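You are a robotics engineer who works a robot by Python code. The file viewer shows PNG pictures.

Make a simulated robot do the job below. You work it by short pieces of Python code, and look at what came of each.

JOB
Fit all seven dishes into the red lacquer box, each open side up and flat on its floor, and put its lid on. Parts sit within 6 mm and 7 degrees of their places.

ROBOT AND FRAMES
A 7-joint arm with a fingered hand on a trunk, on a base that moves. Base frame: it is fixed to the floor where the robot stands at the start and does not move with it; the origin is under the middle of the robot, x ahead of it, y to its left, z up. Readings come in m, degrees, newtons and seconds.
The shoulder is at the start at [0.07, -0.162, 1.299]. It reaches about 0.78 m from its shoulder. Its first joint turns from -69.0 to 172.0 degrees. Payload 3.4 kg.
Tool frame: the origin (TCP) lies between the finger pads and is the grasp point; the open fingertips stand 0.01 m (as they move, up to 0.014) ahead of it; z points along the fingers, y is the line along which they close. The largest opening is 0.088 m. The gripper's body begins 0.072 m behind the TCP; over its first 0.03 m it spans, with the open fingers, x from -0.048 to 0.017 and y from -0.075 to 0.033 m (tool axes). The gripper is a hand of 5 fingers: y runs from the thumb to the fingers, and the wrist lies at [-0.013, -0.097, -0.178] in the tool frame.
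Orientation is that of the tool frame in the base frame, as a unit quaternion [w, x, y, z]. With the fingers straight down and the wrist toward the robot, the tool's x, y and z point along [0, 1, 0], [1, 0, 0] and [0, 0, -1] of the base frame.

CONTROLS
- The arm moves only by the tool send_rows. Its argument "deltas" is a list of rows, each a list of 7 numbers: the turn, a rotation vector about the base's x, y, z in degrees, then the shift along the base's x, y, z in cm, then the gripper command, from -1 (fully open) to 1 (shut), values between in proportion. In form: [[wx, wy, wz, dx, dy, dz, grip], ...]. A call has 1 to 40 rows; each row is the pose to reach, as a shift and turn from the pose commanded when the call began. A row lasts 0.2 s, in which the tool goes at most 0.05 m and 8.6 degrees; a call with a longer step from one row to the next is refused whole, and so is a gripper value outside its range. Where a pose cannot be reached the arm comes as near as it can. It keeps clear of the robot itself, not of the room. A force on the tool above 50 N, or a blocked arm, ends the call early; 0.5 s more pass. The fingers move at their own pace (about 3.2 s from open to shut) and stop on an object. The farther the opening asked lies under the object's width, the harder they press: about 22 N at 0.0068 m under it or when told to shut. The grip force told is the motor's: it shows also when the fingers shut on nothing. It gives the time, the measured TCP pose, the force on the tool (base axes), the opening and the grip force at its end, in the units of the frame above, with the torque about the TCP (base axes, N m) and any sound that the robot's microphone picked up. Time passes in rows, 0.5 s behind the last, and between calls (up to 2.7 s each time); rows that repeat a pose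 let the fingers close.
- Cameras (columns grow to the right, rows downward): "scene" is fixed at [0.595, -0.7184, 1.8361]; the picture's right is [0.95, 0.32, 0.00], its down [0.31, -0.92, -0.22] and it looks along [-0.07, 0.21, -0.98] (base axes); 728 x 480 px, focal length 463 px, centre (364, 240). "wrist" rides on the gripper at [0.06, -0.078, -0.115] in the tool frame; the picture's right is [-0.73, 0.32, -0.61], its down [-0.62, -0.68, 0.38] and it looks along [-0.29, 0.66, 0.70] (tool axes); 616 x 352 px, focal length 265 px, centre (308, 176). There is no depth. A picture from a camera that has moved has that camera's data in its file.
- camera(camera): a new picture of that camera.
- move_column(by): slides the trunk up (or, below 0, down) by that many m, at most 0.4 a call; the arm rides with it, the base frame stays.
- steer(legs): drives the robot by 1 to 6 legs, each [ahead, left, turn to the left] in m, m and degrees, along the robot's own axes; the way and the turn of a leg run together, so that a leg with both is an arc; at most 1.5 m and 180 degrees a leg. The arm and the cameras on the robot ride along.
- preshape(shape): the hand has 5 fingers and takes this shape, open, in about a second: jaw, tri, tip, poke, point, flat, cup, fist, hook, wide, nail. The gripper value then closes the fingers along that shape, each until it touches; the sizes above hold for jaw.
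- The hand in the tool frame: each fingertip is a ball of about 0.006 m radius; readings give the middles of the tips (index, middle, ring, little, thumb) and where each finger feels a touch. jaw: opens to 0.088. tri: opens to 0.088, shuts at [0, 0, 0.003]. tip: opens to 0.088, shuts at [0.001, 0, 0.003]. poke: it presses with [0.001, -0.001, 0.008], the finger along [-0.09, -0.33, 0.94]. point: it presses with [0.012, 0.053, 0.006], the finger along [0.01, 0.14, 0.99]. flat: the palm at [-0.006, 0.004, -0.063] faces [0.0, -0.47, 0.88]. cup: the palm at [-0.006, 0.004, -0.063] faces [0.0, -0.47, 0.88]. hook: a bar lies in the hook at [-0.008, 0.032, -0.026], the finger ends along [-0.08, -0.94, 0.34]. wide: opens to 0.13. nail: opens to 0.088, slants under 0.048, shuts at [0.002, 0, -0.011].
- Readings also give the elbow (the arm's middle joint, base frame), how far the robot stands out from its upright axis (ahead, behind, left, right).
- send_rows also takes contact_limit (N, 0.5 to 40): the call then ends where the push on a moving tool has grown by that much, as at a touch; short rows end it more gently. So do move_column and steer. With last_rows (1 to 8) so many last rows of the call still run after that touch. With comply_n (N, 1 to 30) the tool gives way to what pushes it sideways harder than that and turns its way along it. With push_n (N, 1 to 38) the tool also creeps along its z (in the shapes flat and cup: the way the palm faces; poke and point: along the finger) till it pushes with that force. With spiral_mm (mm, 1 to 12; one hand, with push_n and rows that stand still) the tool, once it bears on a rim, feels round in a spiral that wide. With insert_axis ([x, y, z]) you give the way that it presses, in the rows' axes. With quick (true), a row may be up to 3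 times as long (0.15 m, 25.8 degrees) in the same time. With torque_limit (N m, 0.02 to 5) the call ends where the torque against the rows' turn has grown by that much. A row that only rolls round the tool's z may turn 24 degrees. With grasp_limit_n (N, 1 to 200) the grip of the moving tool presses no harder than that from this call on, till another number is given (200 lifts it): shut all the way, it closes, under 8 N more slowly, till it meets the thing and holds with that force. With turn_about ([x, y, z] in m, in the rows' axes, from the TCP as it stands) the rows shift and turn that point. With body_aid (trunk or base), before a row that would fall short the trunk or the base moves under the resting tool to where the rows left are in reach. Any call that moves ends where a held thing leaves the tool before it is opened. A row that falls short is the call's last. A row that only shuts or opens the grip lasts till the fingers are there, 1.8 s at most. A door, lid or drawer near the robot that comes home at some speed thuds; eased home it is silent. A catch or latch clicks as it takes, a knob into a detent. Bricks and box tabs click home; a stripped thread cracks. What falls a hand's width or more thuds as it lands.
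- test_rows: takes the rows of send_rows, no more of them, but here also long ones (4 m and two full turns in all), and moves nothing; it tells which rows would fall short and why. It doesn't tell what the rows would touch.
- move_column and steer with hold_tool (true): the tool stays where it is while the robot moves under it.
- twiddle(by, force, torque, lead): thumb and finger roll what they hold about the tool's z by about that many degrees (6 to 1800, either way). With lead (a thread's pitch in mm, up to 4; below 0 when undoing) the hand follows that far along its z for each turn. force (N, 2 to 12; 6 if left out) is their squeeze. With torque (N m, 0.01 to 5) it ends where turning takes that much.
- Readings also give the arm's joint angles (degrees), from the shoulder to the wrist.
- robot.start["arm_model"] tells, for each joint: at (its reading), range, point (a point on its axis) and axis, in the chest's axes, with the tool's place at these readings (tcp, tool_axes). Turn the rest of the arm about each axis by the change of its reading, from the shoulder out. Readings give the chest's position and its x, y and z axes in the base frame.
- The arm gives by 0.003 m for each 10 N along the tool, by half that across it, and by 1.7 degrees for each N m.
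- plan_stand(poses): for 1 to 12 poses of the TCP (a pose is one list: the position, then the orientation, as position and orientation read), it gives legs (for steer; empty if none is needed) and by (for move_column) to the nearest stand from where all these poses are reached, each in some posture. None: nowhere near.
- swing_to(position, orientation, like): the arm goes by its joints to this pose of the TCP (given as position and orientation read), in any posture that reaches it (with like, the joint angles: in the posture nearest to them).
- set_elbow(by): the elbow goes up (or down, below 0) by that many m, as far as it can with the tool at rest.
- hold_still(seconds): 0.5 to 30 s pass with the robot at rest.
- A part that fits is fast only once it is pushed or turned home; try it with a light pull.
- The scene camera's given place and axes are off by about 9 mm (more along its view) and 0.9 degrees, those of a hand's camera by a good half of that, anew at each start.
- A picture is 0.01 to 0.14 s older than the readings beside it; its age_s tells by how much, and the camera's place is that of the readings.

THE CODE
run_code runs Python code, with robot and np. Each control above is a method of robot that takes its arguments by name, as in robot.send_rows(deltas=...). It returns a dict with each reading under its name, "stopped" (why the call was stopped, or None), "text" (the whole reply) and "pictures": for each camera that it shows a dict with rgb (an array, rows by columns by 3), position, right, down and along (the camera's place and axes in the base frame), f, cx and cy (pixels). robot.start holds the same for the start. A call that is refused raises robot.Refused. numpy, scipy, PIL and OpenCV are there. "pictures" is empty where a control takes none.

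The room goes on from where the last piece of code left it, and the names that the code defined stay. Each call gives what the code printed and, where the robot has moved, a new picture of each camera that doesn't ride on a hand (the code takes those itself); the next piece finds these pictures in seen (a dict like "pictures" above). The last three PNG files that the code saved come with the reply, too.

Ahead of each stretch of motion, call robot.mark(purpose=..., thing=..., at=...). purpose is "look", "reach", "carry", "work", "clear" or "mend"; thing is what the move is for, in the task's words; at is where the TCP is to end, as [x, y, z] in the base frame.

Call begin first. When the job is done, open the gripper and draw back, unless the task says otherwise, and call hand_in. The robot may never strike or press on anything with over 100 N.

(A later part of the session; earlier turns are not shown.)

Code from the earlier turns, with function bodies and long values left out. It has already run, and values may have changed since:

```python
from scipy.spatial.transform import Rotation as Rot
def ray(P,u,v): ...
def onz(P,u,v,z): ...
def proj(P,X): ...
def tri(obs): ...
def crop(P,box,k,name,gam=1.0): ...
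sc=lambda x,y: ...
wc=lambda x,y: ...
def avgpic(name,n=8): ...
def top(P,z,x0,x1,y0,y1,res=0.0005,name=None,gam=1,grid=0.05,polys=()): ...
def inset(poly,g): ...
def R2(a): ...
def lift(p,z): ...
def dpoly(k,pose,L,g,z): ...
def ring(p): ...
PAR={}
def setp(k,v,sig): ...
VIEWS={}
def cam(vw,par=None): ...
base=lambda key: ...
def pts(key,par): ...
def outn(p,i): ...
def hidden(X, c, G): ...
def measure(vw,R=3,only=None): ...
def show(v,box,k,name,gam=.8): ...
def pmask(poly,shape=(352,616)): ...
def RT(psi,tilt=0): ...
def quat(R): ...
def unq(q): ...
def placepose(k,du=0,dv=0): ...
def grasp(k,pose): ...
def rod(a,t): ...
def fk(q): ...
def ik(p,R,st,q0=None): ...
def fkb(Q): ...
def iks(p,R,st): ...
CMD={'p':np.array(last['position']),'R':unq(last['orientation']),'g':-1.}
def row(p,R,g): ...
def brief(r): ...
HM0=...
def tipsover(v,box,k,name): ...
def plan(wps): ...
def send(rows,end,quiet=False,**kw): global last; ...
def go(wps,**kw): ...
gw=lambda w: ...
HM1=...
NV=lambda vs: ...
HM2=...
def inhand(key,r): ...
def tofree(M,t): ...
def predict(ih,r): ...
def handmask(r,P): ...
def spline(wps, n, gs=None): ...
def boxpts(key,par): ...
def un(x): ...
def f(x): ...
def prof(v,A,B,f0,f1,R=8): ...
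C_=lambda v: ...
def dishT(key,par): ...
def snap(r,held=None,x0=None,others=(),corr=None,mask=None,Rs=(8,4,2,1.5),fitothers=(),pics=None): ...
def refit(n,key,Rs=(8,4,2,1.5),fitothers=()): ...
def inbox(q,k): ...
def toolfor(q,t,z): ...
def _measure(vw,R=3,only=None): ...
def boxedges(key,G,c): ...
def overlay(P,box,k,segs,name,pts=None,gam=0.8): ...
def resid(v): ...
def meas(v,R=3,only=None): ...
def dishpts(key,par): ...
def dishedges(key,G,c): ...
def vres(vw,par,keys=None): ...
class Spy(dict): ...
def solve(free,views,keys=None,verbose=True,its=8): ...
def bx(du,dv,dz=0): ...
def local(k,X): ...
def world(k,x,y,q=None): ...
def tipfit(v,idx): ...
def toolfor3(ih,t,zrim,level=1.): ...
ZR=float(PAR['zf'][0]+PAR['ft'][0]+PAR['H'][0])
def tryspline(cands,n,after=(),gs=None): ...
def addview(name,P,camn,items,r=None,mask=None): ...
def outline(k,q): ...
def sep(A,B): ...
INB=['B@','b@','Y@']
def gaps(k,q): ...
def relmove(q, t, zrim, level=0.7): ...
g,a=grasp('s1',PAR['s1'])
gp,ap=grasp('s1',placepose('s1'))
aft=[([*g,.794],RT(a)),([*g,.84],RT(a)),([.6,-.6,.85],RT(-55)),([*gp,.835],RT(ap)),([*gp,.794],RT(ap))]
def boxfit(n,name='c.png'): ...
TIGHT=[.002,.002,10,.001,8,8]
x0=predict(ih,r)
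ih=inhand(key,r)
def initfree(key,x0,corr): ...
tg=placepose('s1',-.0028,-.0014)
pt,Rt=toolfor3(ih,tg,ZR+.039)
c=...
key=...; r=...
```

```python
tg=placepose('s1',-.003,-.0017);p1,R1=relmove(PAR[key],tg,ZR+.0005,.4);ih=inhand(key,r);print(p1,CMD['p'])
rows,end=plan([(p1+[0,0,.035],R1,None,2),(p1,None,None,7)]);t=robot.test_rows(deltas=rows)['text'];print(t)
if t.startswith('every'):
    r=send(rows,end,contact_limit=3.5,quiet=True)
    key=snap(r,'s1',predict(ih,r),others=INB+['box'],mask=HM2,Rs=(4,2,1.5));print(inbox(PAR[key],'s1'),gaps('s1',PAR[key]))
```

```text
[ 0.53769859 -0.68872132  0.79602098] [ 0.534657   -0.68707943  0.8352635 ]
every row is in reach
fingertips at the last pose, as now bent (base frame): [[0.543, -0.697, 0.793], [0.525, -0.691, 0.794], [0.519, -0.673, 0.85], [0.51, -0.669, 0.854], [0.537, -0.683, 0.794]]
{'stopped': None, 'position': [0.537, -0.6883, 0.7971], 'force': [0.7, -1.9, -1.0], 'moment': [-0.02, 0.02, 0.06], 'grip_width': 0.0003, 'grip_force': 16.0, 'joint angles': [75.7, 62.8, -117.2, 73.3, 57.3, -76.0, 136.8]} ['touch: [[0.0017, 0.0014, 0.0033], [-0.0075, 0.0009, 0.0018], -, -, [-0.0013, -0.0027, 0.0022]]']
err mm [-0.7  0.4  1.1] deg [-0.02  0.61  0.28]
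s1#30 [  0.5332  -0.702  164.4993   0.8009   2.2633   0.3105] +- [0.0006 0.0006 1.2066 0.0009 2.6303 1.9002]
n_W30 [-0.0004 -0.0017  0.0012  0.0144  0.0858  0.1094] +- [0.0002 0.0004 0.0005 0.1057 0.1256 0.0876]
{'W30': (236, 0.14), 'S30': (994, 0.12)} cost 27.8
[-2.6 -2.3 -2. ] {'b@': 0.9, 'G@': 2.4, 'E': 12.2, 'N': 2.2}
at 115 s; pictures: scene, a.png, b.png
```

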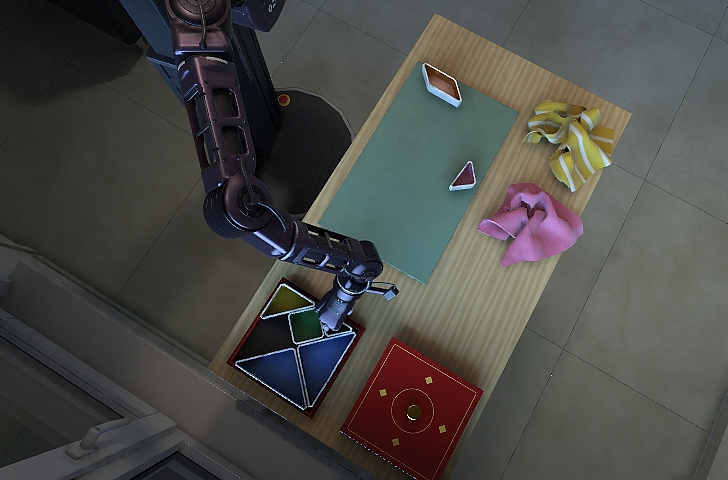

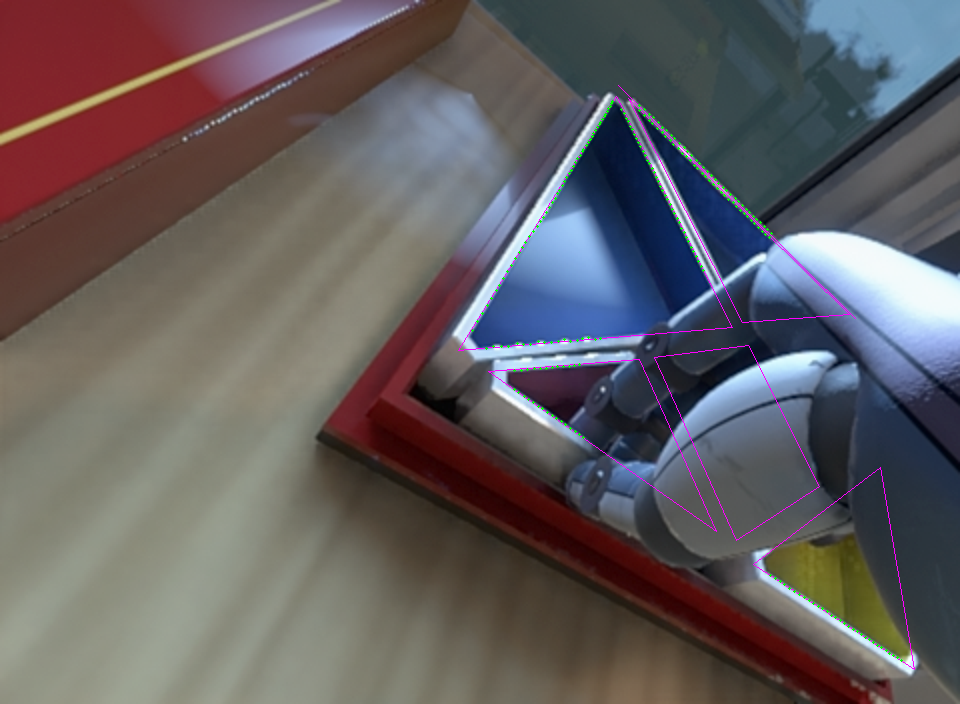

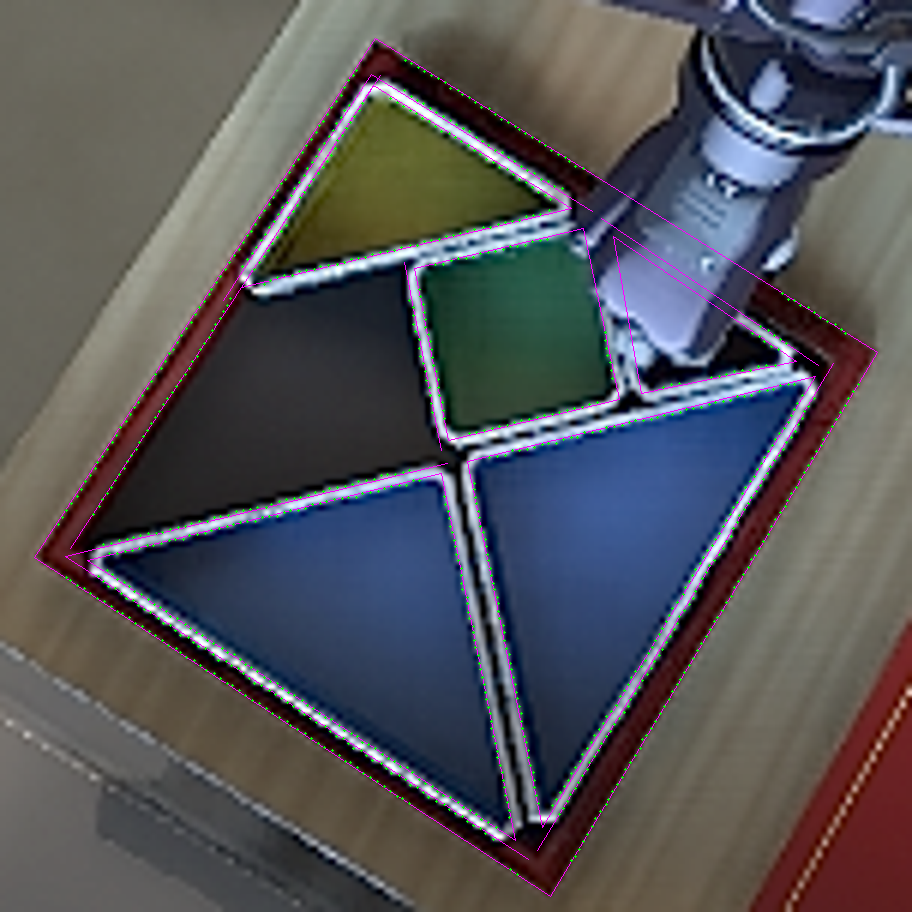

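```python
p1,R1=toolfor(PAR[key],placepose('s1',.0012,.0005),CMD['p'][2]-.0003)
r=go([(p1,R1,None,3)],quiet=True)
robot.mark(purpose='clear',thing='small pink triangular dish',at=[*map(float,CMD['p'][:2]),.83])
p0=CMD['p'].copy()
r=go([(p0,None,gw(.016),1),(p0,None,None,1),(p0+[0,0,.018],None,None,2),(p0+[.005,.008,.03],Rot.from_euler('z',12,degrees=True)*R1,None,2)],quiet=True)
setp('s1@',placepose('s1',.001,.0005),[.004,.004,3]);INB.append('s1@')
snap(r,others=INB+['box'],mask=HM1,fitothers=['s1@'],Rs=(5,3,1.5));print(inbox(PAR['s1@'],'s1'),gaps('s1',PAR['s1@']))
```

```text
{'stopped': None, 'position': [0.5419, -0.6874, 0.7957], 'force': [-0.3, -1.4, 0.3], 'moment': [0.02, -0.01, 0.02], 'grip_width': 0.0, 'grip_force': 15.9, 'joint angles': [75.6, 62.9, -117.2, 74.0, 55.8, -75.0, 136.8]} ['touch: [[0.005, -0.0007, 0.0029], [-0.006, 0.0009, 0.0024], -, -, [0.001, -0.0031, 0.0031]]']
err mm [ 0.3 -0.7 -0. ] deg [-0.24  0.03  0.05]
{'stopped': None, 'position': [0.5446, -0.6781, 0.8259], 'force': [0.5, 0.7, 0.1], 'moment': [-0.03, 0.02, 0.02], 'grip_width': 0.0163, 'grip_force': 0.0, 'joint angles': [80.3, 69.4, -116.9, 85.7, 48.0, -75.4, 130.3]} []
err mm [-2.   0.6  0.2] deg [-0.13  0.22  0.37]
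s1@ [   0.5381   -0.7007 -192.8777] +- [0.0003 0.0003 0.7048]
n_W31 [-0.0008 -0.0007  0.0005 -0.092  -0.1486 -0.3029] +- [0.0002 0.0003 0.0003 0.0813 0.1106 0.0928]
{'W31': (270, 0.22), 'S31': (1010, 0.12)} cost 38.5
[1.9 0.1 0.6] {'b@': 0.4, 'G@': 7.4, 'E': 8.1, 'N': 0.6}
at 118 s; pictures: scene, a.png, b.png
```

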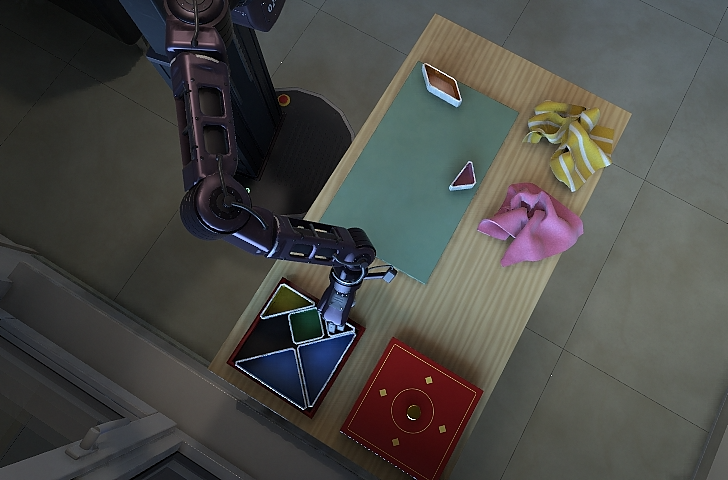

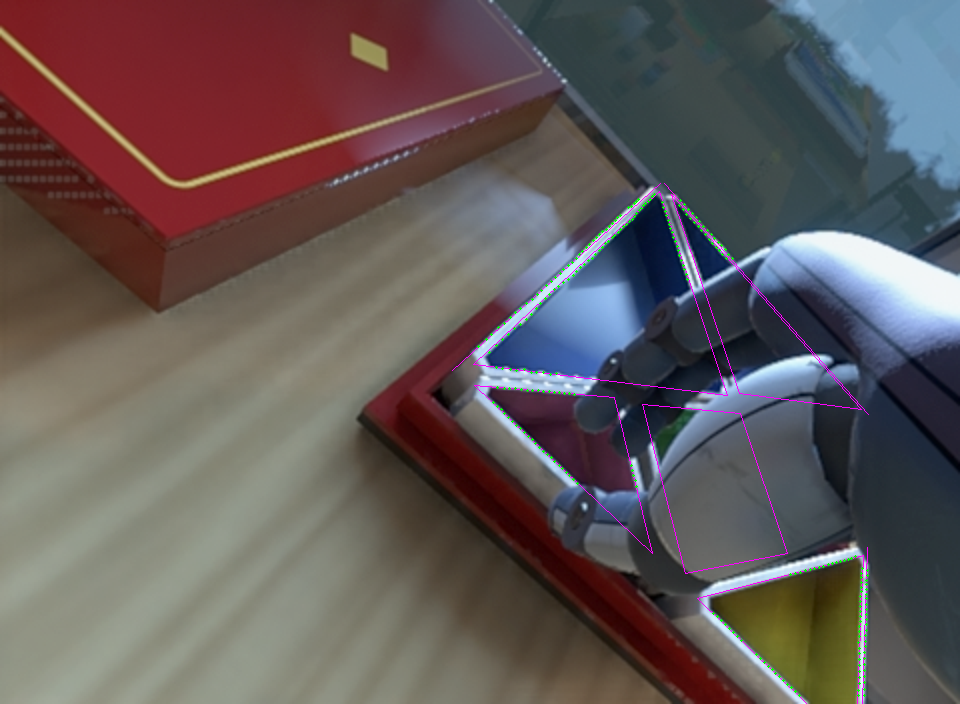

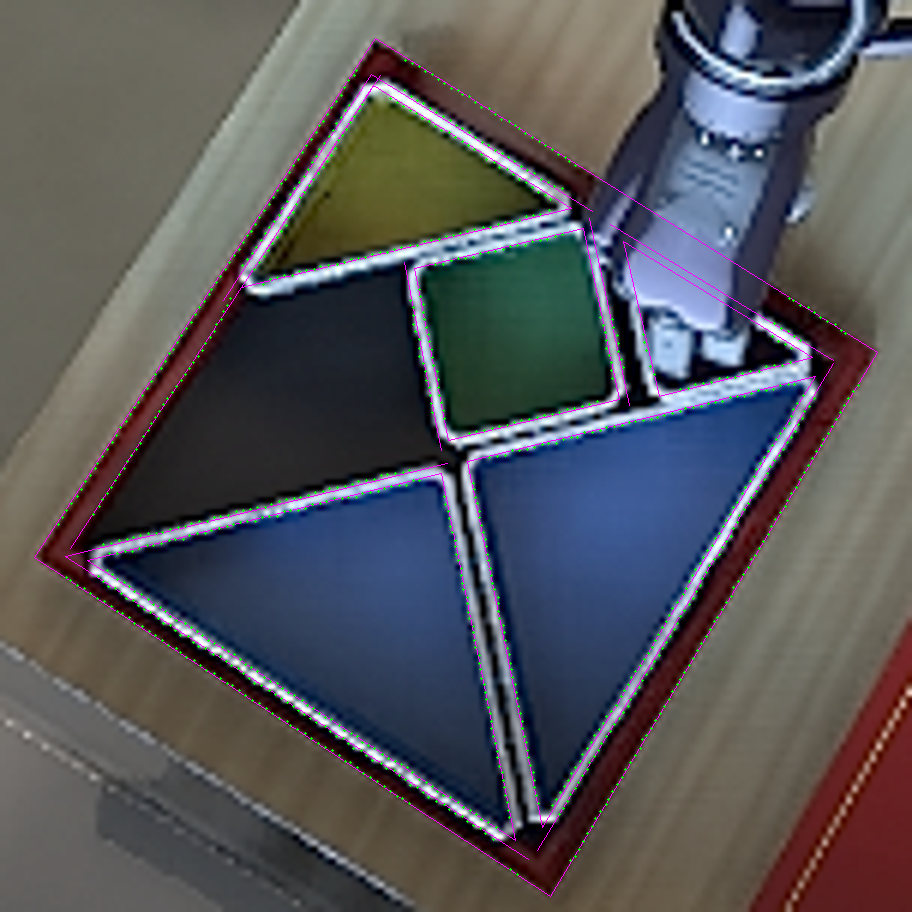

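```python
g,a=grasp('s2',PAR['s2']);gp,ap=grasp('s2',placepose('s2',-.008,-.002))
robot.mark(purpose='reach',thing='second small pink triangular dish',at=[*map(float,g),.792])
aft=[([*g,.792],RT(a)),([*g,.84],RT(a)),([.58,-.52,.85],RT(-15)),([*gp,.835],RT(ap)),([*gp,.792],RT(ap))]
c=tryspline([[(.5,[.63,-.49,.85],RT(a1)),(1,[*g,.816],RT(a))] for a1 in(-48,-38,-60)],17,aft,[(.5,gw(.018)),(1,gw(.018))])
if c:
    r=send(*c,quiet=True)
    snap(r,others=['s2'],mask=HM1,Rs=(5,2,1.5));boxfit(32)
    e=np.array(r['position'])+PAR['n_W32'][:3]-CMD['p'];print('off',e)
    if np.abs(e).max()<.004:
        g=g-e[:2]*.7
        r=go([([*g,.804],RT(a),None,2),([*g,.7925],None,None,2),([*g,.7925],None,None,1),([*g,.7925],None,1,1),([*g,.7925],None,1,2)],grasp_limit_n=16,quiet=True);print(r['fingertips'])
        def initfree(key,x0,corr): setp(key,x0,[.002,.002,6,.0012,4,4])
        key=snap(r,'s2',[*PAR['s2'],.7984,0,0],others=['O'],mask=HM2,Rs=(10,6,3,1.5))
```

```text
every row is in reach
{'stopped': None, 'position': [0.7031, -0.2759, 0.8147], 'force': [1.0, 0.3, 0.3], 'moment': [-0.01, 0.0, 0.01], 'grip_width': 0.0173, 'grip_force': 0.1, 'joint angles': [81.7, 27.8, -116.6, 87.2, 40.4, -61.9, 103.9]} []
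err mm [ 0.5 -0.2 -1.3] deg [-0.16  0.03 -0.01]
n_W32 [0.     0.0001 0.     0.0049 0.0147 0.0101] +- [0.0003 0.0003 0.0007 0.1474 0.1435 0.1422]
{'W32': (86, 0.13), 'S32': (1, 0.0)} cost 2.2
box [  0.4674  -0.7705 -13.4848]
B@ [ 0.6 -1.8  0. ] {'b@': 4.0, 'G@': 10.2, 'W': 10.5, 'E': 9.2, 'S': -0.6}
b@ [ 0.5  0.9 -0.1] {'B@': 4.0, 'G@': 2.6, 's1@': 0.6, 'E': 0.5, 'S': 10.8, 'N': 8.9}
Y@ [-0.8 -0.3  0.1] {'G@': 1.8, 'W': 0.3, 'N': 1.4}
G@ [-3.4 -2.4 -0.1] {'B@': 10.2, 'b@': 2.6, 'Y@': 1.8, 's1@': 7.7, 'N': 7.9}
s1@ [ 1.8  0.  -0.2] {'b@': 0.6, 'G@': 7.7, 'E': 8.0, 'N': 1.0}
off [ 0.00049436 -0.00005436 -0.00126854]
{'stopped': None, 'position': [0.7019, -0.2773, 0.7941], 'force': [-0.5, -0.1, 0.7], 'moment': [-0.01, 0.0, 0.02], 'grip_width': 0.0001, 'grip_force': 15.9, 'joint angles': [79.2, 26.4, -117.6, 84.2, 38.4, -59.7, 105.5]} ['touch: [[0.002, 0.0003, 0.0041], [-0.0066, 0.0008, 0.0012], -, -, [-0.0004, -0.0028, 0.0017]]']
err mm [-0.4 -1.6  1.6] deg [-0.09 -0.07 -0.01]
[[0.0025, 0.0043, 0.0031], [-0.0083, 0.004, 0.0018], [-0.0205, -0.006, -0.0498], [-0.0302, -0.0074, -0.0552], [-0.0002, -0.0061, 0.0023]]
s2#33 [   0.7155   -0.2829 -113.4266    0.7986    1.5706    0.6675] +- [0.0011 0.0009 1.7549 0.0011 2.381  1.4791]
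n_W33 [ 0.0001  0.0004 -0.0001 -0.003  -0.0002  0.0062] +- [0.0008 0.0007 0.0008 0.1499 0.1499 0.1499]
{'W33': (44, 0.08), 'S33': (84, 0.12)} cost 6.9
at 125 s; pictures: scene, c.png, a.png, b.png
```

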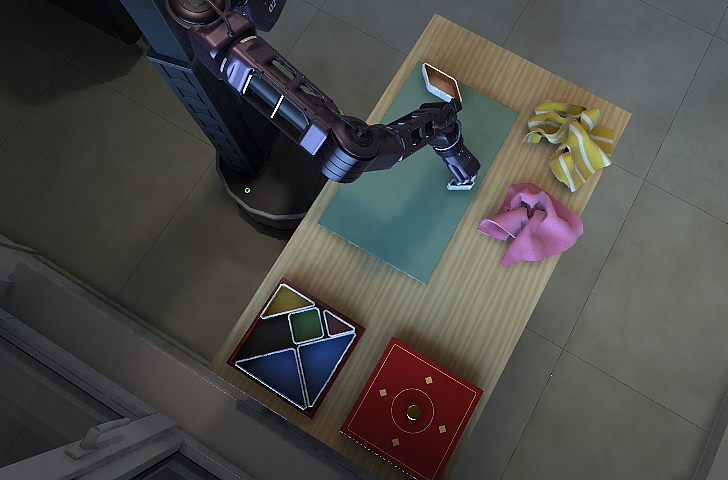

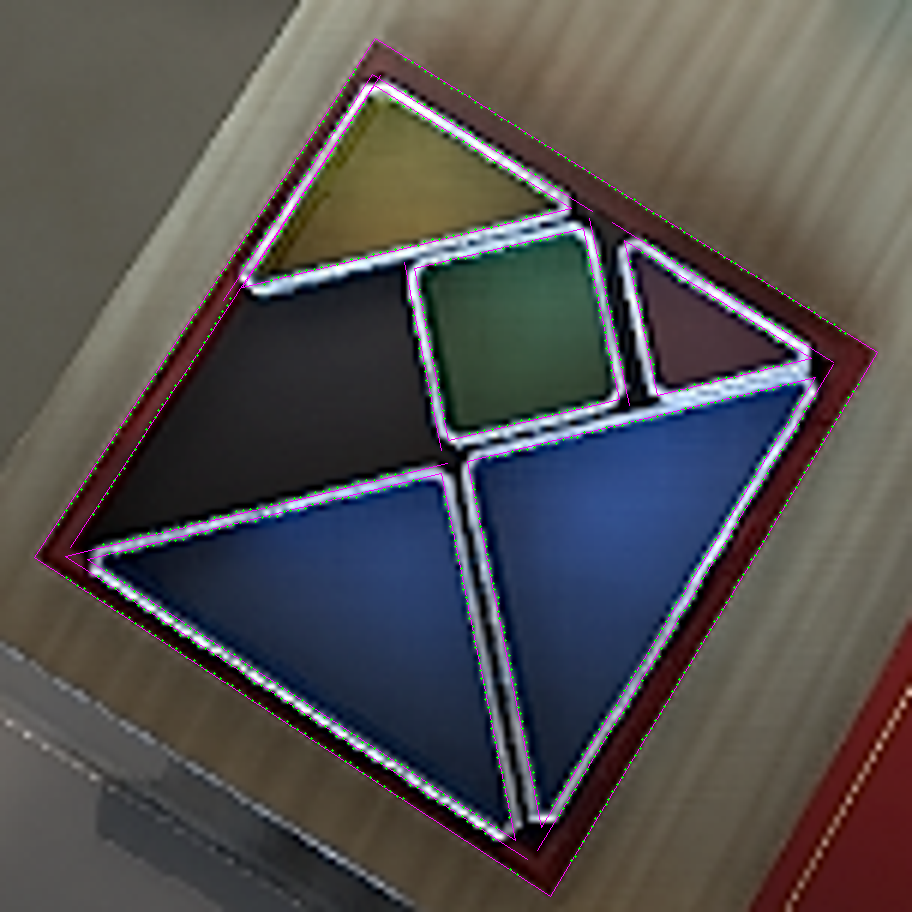

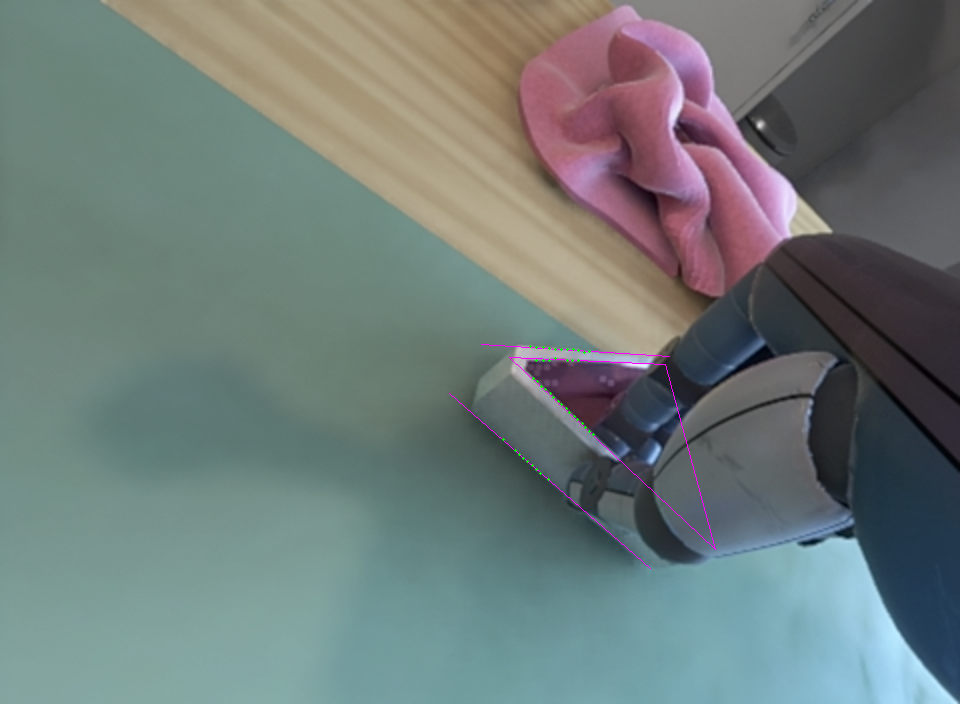

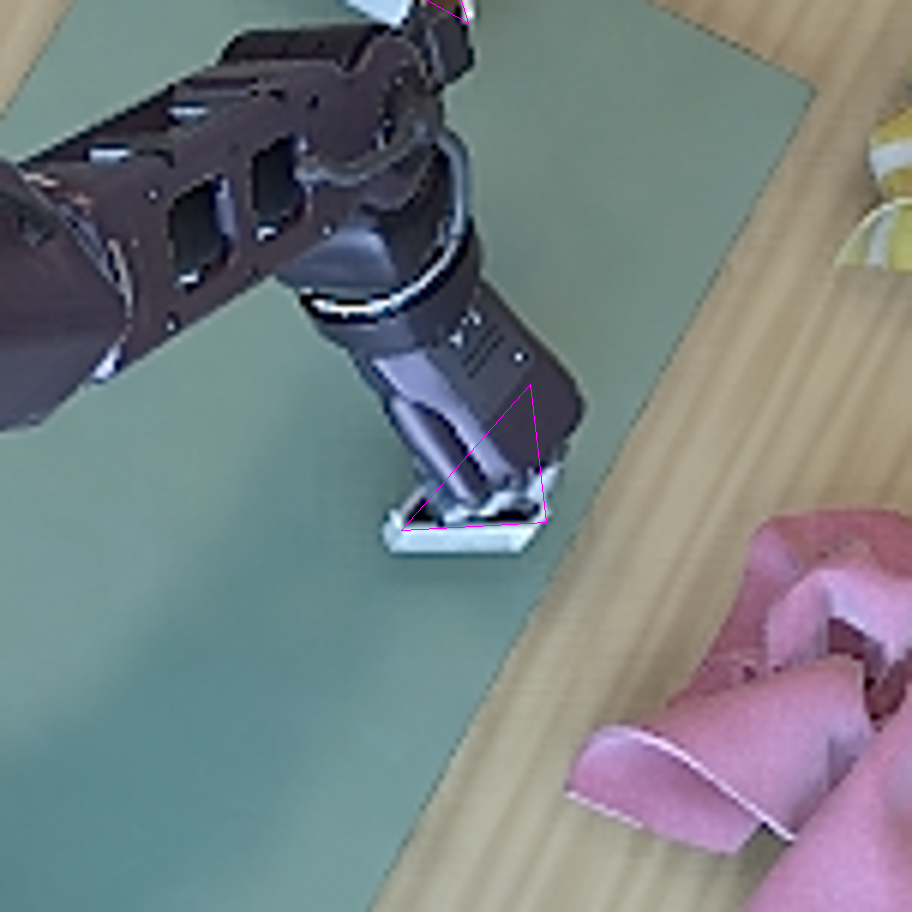

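```python
PAR[key][4:]=0;ih=inhand(key,r)
tg=placepose('s2',-.010,-.003);print(gaps('s2',tg));pt,Rt=toolfor3(ih,tg,ZR+.039)
robot.mark(purpose='carry',thing='second small pink triangular dish',at=[*map(float,pt[:2]),.795])
c=tryspline([[(.2,[g[0]-.005,g[1]-.01,.83],RT(a)),(.58,[.57,-.52,.855],RT(a1)),(1,pt,Rt)] for a1 in(-15,-30,0)],24,[(pt-[0,0,.04],Rt)])
if c:
    r=send(*c,quiet=True)
    key=snap(r,'s2',predict(ih,r),others=INB+['box'],mask=HM2,Rs=(8,4,1.5));print(predict(ih,r).round(4),inbox(PAR[key],'s2'),gaps('s2',PAR[key]),r['fingertips']);resid('W34')
```

```text
{'B@': 8.9, 'Y@': 6.4, 'G@': 7.2}
every row is in reach
{'stopped': None, 'position': [0.409, -0.7603, 0.8344], 'force': [0.1, 0.0, -0.1], 'moment': [0.01, 0.01, 0.0], 'grip_width': 0.0001, 'grip_force': 15.5, 'joint angles': [99.3, 106.7, -132.3, 77.4, 125.9, -24.2, -45.2]} ['touch: [[0.0078, -0.0005, 0.0015], [-0.0073, 0.0017, 0.0032], -, -, [0.0016, -0.0029, 0.0031]]']
err mm [-0.8 -0.3  0.4] deg [-0.12 -0.39 -0.06]
s2#34 [  0.4229  -0.7603 -89.8225   0.8395   0.9259  -0.4848] +- [0.0005 0.0004 1.1386 0.0009 2.1942 3.0581]
n_W34 [ 0.0001 -0.002   0.0016 -0.1222  0.0053 -0.0282] +- [0.0001 0.0001 0.0002 0.0975 0.0671 0.0582]
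{'W34': (548, 0.16), 'S34': (1042, 0.11)} cost 54.8
[   0.4234   -0.7635 -103.5424    0.839    -0.121    -0.3899] [-12.   -0.5  13.7] {'B@': 4.5, 'Y@': 0.6, 'G@': 3.5} [[0.0092, 0.0022, 0.0031], [-0.0063, 0.0052, 0.0025], [-0.0206, -0.004, -0.0548], [-0.0316, -0.0037, -0.0586], [-0.0007, -0.0072, 0.0016]]
W34 [('s2#34', 'i', 0, 15, -0.0), ('s2#34', 'i', 2, 12, 0.26), ('B@', 'i', 0, 20, 0.09), ('B@', 't', 0, 21, 0.63), ('B@', 'i', 2, 22, 0.05), ('b@', 'i', 0, 40, 0.01), ('b@', 't', 0, 41, -0.03), ('b@', 'i', 1, 26, 0.12), ('Y@', 'i', 0, 50, 0.06), ('Y@', 't', 0, 27, -0.01), ('Y@', 'i', 1, 44, -0.43), ('Y@', 't', 1, 44, -0.58), ('Y@', 'i', 2, 61, 0.02), ('G@', 'i', 0, 19, -0.01), ('G@', 'i', 1, 22, -0.27), ('G@', 'i', 3, 9, -0.0), ('s1@', 'i', 0, 20, -0.16), ('s1@', 't', 0, 21, -0.19), ('s1@', 'i', 1, 19, 0.08), ('s1@', 'i', 2, 14, 0.33)]
at 130 s; pictures: scene, a.png, b.png
```

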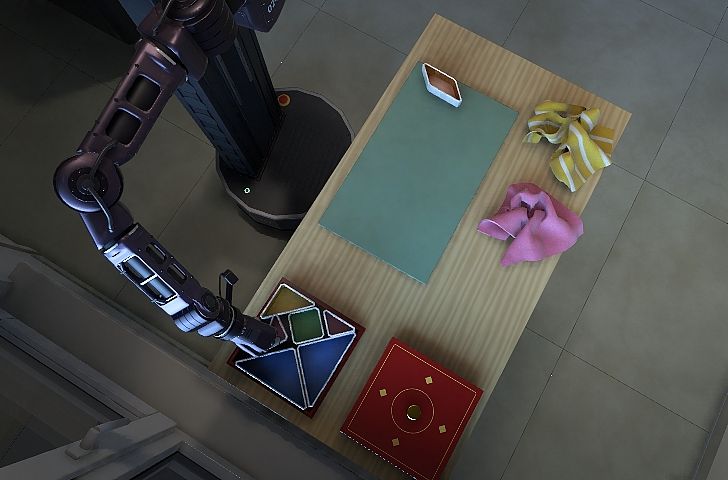

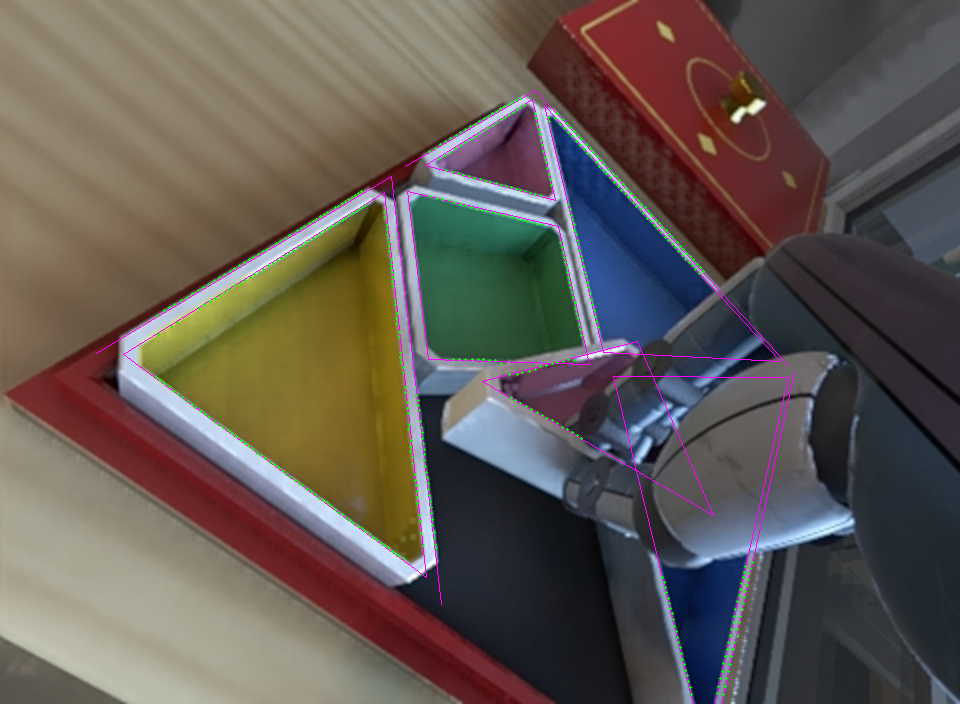

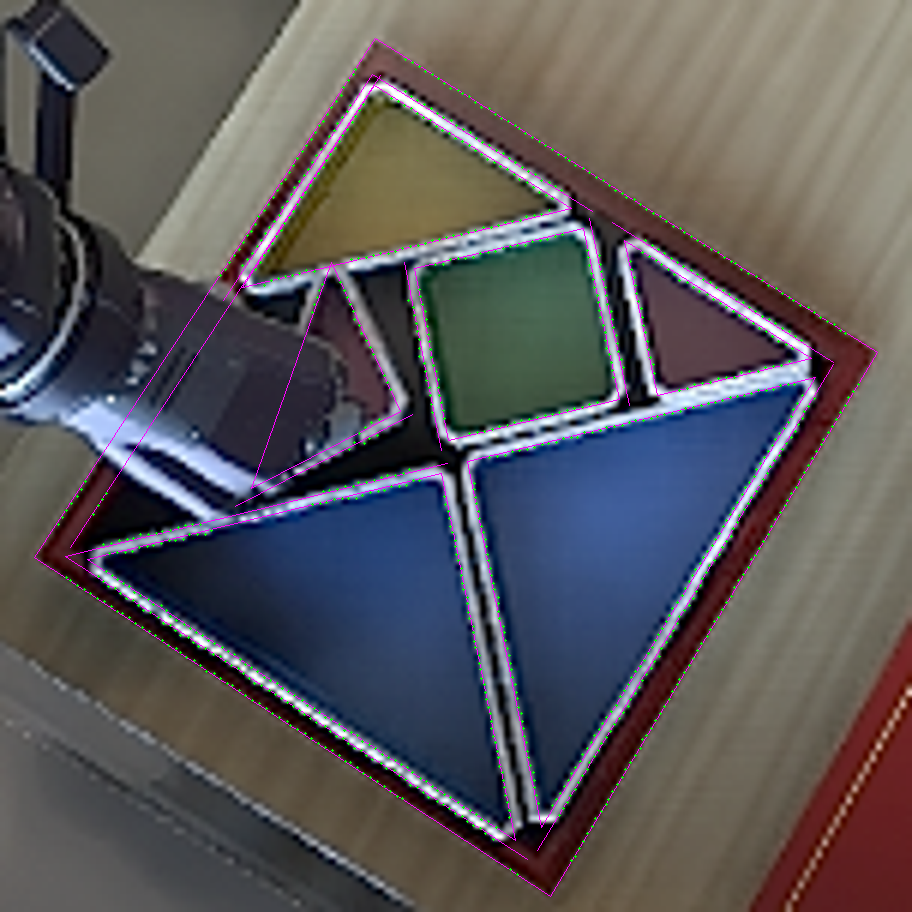

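```python
tg=placepose('s2',-.010,-.003);p1,R1=relmove(PAR[key],tg,ZR+.0007,0);ih=inhand(key,r);print(p1,CMD['p'])
rows,end=plan([(p1+[0,0,.034],R1,None,3),(p1,None,None,7)]);t=robot.test_rows(deltas=rows)['text'];print(t)
if t.startswith('every'):
    r=send(rows,end,contact_limit=3.5,quiet=True)
    key=snap(r,'s2',predict(ih,r),others=INB+['box'],mask=HM2,Rs=(6,3,1.5));print(inbox(PAR[key],'s2'),gaps('s2',PAR[key]))
```

```text
[ 0.41164884 -0.75985711  0.79477455] [ 0.40984823 -0.76002877  0.83403766]
every row is in reach
fingertips at the last pose, as now bent (base frame): [[0.417, -0.753, 0.792], [0.413, -0.768, 0.792], [0.4, -0.778, 0.85], [0.395, -0.787, 0.854], [0.405, -0.757, 0.793]]
{'stopped': None, 'position': [0.4125, -0.7602, 0.7965], 'force': [-0.9, 0.0, 0.3], 'moment': [-0.01, -0.01, 0.02], 'grip_width': 0.0001, 'grip_force': 16.1, 'joint angles': [88.9, 99.2, -137.7, 78.8, 122.7, -5.4, -22.8]} ['touch: [[0.0089, 0.0016, 0.0051], [-0.0064, 0.0011, 0.0028], -, -, [0.0008, -0.0021, 0.0033]]']
err mm [ 0.9 -0.3  1.7] deg [-0.28 -0.19  0.35]
s2#35 [   0.4257   -0.7648 -114.9354    0.8012    0.1391    0.5252] +- [0.0005 0.0006 1.3369 0.0009 1.9184 2.8892]
n_W35 [-0.0007 -0.0003 -0.0003  0.031   0.164  -0.1504] +- [0.0001 0.0001 0.0001 0.0753 0.053  0.0563]
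{'W35': (547, 0.15), 'S35': (1008, 0.11)} cost 51.4
[ -8.2  -4.2 -11.5] {'B@': 3.8, 'Y@': 12.3, 'G@': 0.5}
at 134 s; pictures: scene, a.png, b.png
```

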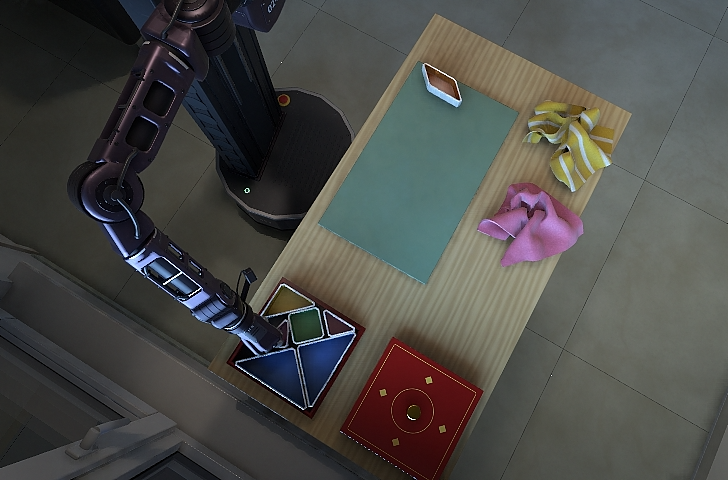

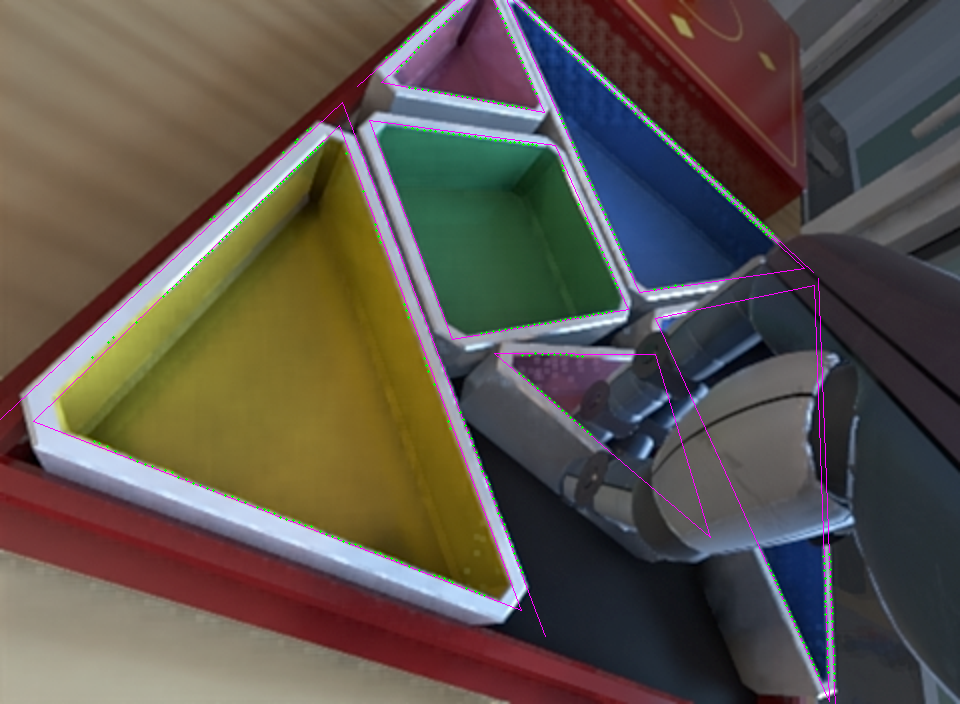

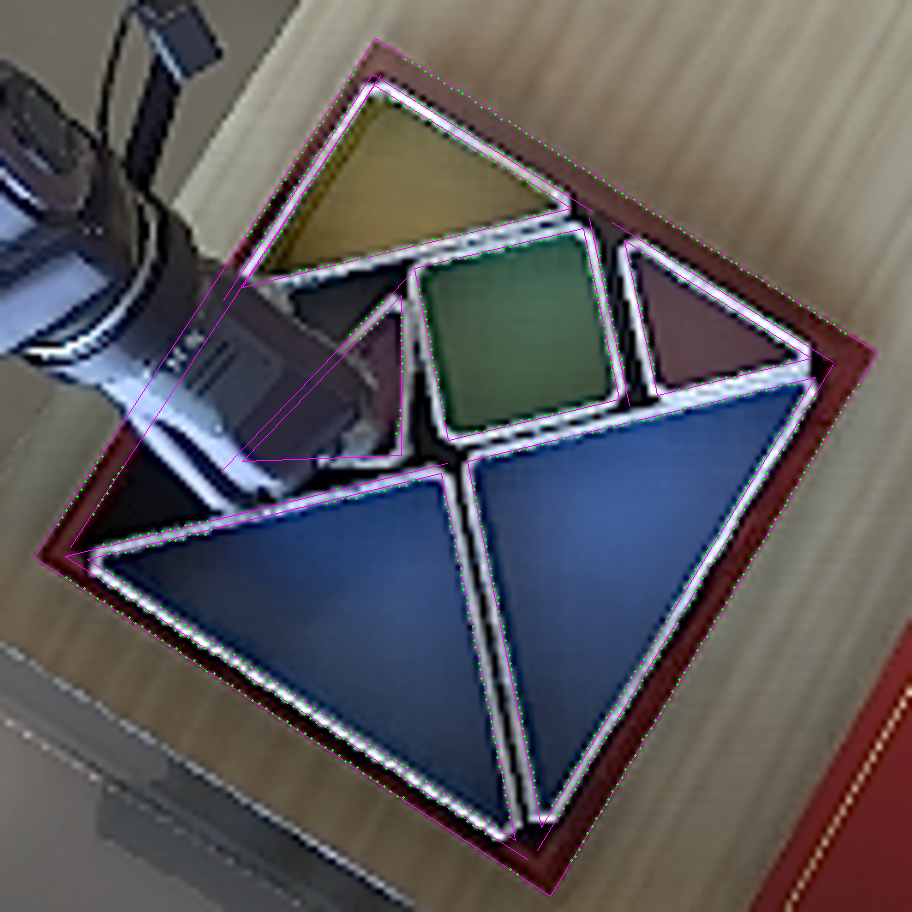

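```python
tg=placepose('s2',.0035,0);tg[2]-=2.5;p1,R1=toolfor(PAR[key],tg,CMD['p'][2]-.0008)
rows,end=plan([(CMD['p']*.7+p1*.3,R1,None,2),(p1,R1,None,4)]);t=robot.test_rows(deltas=rows)['text'];print(t)
if t.startswith('every'):
    r=send(rows,end,contact_limit=5,quiet=True)
    setp('G@',placepose('G',-.0005,.0005),[.004,.004,3])
    key=snap(r,'s2',[*placepose('s2',.003,0),ZR,0,0],others=INB+['box'],fitothers=['G@'],mask=HM2,Rs=(6,3,1.5));print(inbox(PAR[key],'s2'),gaps('s2',PAR[key]),inbox(PAR['G@'],'G'))
```

```text
every row is in reach
fingertips at the last pose, as now bent (base frame): [[0.43, -0.754, 0.79], [0.426, -0.768, 0.792], [0.415, -0.78, 0.85], [0.412, -0.79, 0.854], [0.418, -0.759, 0.792]]
{'stopped': None, 'position': [0.4241, -0.7608, 0.7956], 'force': [0.3, -0.7, -0.2], 'moment': [0.0, -0.03, -0.02], 'grip_width': 0.0001, 'grip_force': 15.8, 'joint angles': [97.8, 96.5, -147.0, 72.4, 164.2, -12.8, -69.8]} ['touch: [[0.0082, 0.0011, 0.0036], [-0.0086, 0.0013, 0.0026], -, -, [0.0003, -0.0032, 0.003]]']
err mm [ 0.7 -0.   1.6] deg [-0.04 -0.32  0.18]
s2#36 [   0.4374   -0.7646 -102.3201    0.8001    1.9964    1.5687] +- [0.0006 0.0006 1.3719 0.0009 1.9121 3.047 ]
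G@ [ 0.4781 -0.7213 30.5164] +- [0.0002 0.0002 0.5283]
n_W36 [ 0.     -0.0005  0.0005 -0.0107  0.0356 -0.0548] +- [0.0001 0.0001 0.0001 0.0777 0.0569 0.0537]
{'W36': (512, 0.15), 'S36': (987, 0.11)} cost 42.6
[ 3.1 -1.2  1.2] {'B@': 0.1, 'b@': 8.2, 'Y@': 14.1, 'G@': -0.8} [-1.1 -0.2 -1. ]
at 136 s; pictures: scene, a.png, b.png
```

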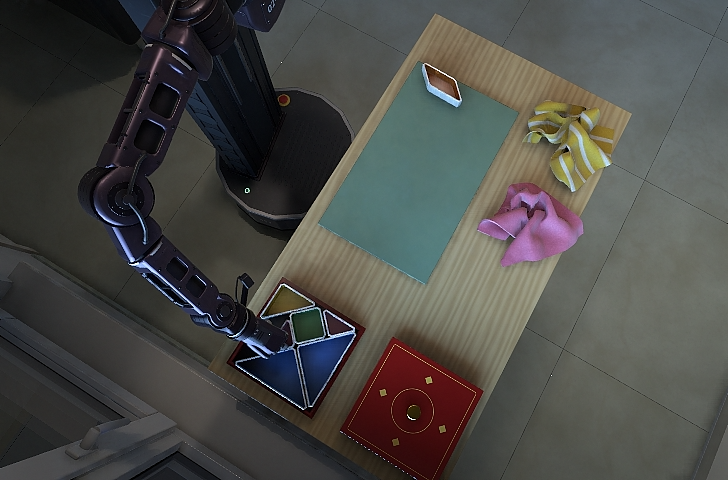

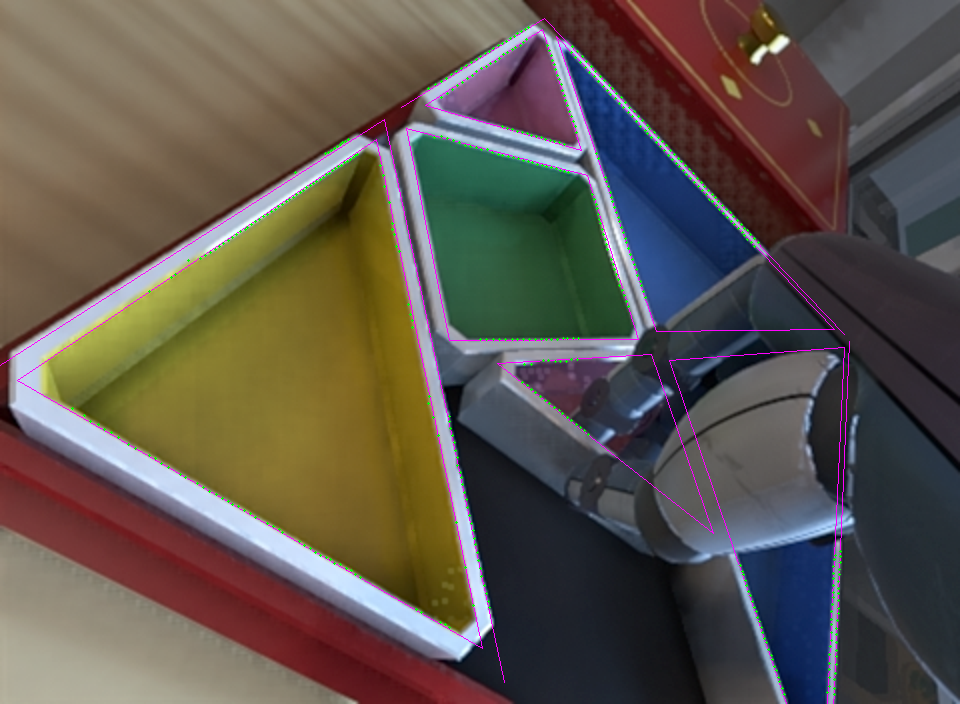

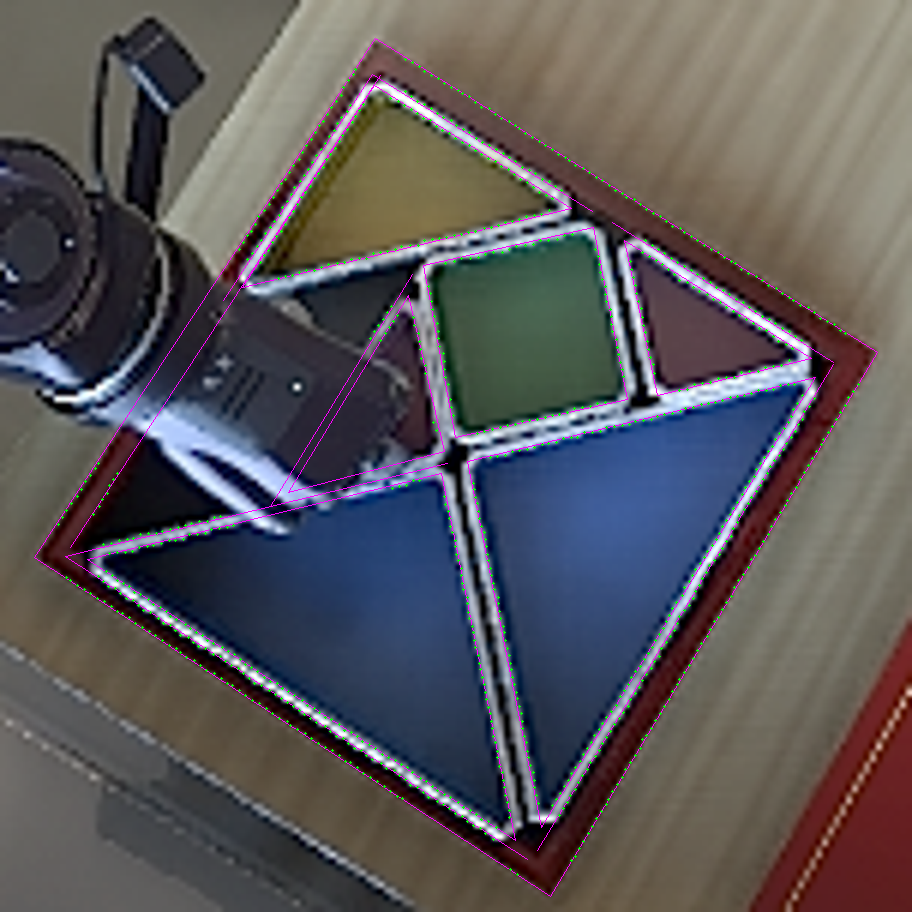

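```python
robot.mark(purpose='clear',thing='second small pink triangular dish',at=[*map(float,CMD['p'][:2]),.82])
p0=CMD['p'].copy()
r=go([(p0,None,gw(.016),1),(p0,None,None,1),(p0+[0,0,.024],None,None,2)],quiet=True)
setp('s2@',PAR[key][:3],[.004,.004,3]);INB.append('s2@')
g=PAR['O'][:2].copy();a=PAR['O'][2]+90;tg=placepose('O',.002,0);gp=tg[:2];ap=tg[2]+90
robot.mark(purpose='reach',thing='orange parallelogram dish',at=[*map(float,g),.796])
aft=[([*g,.795],RT(a,-4)),([*g,.84],RT(a,-4)),([.5,-.43,.855],RT(35,-4)),([*gp,.835],RT(ap,-4)),([*gp,.80],RT(ap,-4))]
c=tryspline([[(.12,p0+[.01,.04,.045],RT(-10)),(.52,[.52,-.42,.86],RT(a1,-2)),(1,[*g,.818],RT(a,-4))] for a1 in(30,15,45)],28,aft,[(.7,gw(.066)),(1,gw(.066))])
if c:
    r=send(*c,quiet=True);print(r['fingertips'])
    snap(r,others=['O'],mask=HM1|HM0,Rs=(5,2,1.5));boxfit(37)
    e=np.array(r['position'])+PAR['n_W37'][:3]-CMD['p'];print('off',e)
    print(gaps('O',placepose('O',.002,.001)))
```

```text
{'stopped': None, 'position': [0.4232, -0.762, 0.8189], 'force': [-0.1, 0.0, 0.1], 'moment': [-0.04, -0.02, -0.01], 'grip_width': 0.0164, 'grip_force': 0.0, 'joint angles': [81.2, 99.0, -126.9, 75.9, 149.1, -14.0, -55.5]} []
err mm [-0.2 -1.2  0.9] deg [-0.04 -0.32  0.18]
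every row is in reach
{'stopped': None, 'position': [0.5957, -0.0596, 0.8187], 'force': [-0.1, -0.1, 0.5], 'moment': [-0.03, 0.03, 0.03], 'grip_width': 0.0663, 'grip_force': 0.1, 'joint angles': [58.3, 19.9, -83.1, 87.3, 69.0, -43.8, -13.0]} []
err mm [-0.5  0.5  0.7] deg [ 0.14 -0.1   0.32]
[[0.0086, 0.0398, 0.0031], [-0.0074, 0.0386, 0.0027], [-0.0209, -0.0057, -0.0477], [-0.0299, -0.0065, -0.0516], [0.0003, -0.0404, 0.0033]]
n_W37 [ 0.0002  0.0012  0.0002 -0.0031  0.0296 -0.0164] +- [0.0002 0.0002 0.0004 0.1355 0.1377 0.1338]
{'W37': (150, 0.08), 'S37': (22, 0.15)} cost 6.5
box [  0.4675  -0.7705 -13.4761]
B@ [ 0.7 -1.7 -0.1] {'b@': 4.0, 'G@': 12.9, 's2@': 0.9, 'W': 10.5, 'E': 9.2, 'S': -0.7}
b@ [ 0.5  0.9 -0.1] {'B@': 4.0, 'G@': 2.3, 's1@': 0.6, 's2@': 8.4, 'E': 0.6, 'S': 10.8, 'N': 9.0}
Y@ [-0.9 -0.3  0. ] {'G@': 2.2, 's2@': 14.2, 'W': 0.3, 'N': 1.5}
G@ [-0.3  0.2 -0.1] {'B@': 12.9, 'b@': 2.3, 'Y@': 2.2, 's1@': 3.6, 's2@': 0.9, 'N': 5.2}
s1@ [ 1.8  0.  -0.2] {'b@': 0.6, 'G@': 3.6, 'E': 8.1, 'N': 0.9}
s2@ [ 2.9 -1.2  0.2] {'B@': 0.9, 'b@': 8.4, 'Y@': 14.2, 'G@': 0.9}
off [-0.00033438  0.00171416  0.00094137]
{'B@': 3.2, 'Y@': 3.3, 'G@': 8.8, 's2@': 3.1, 'W': 3.2, 'S': 10.9}
at 145 s; pictures: scene, a.png, b.png, c.png
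```

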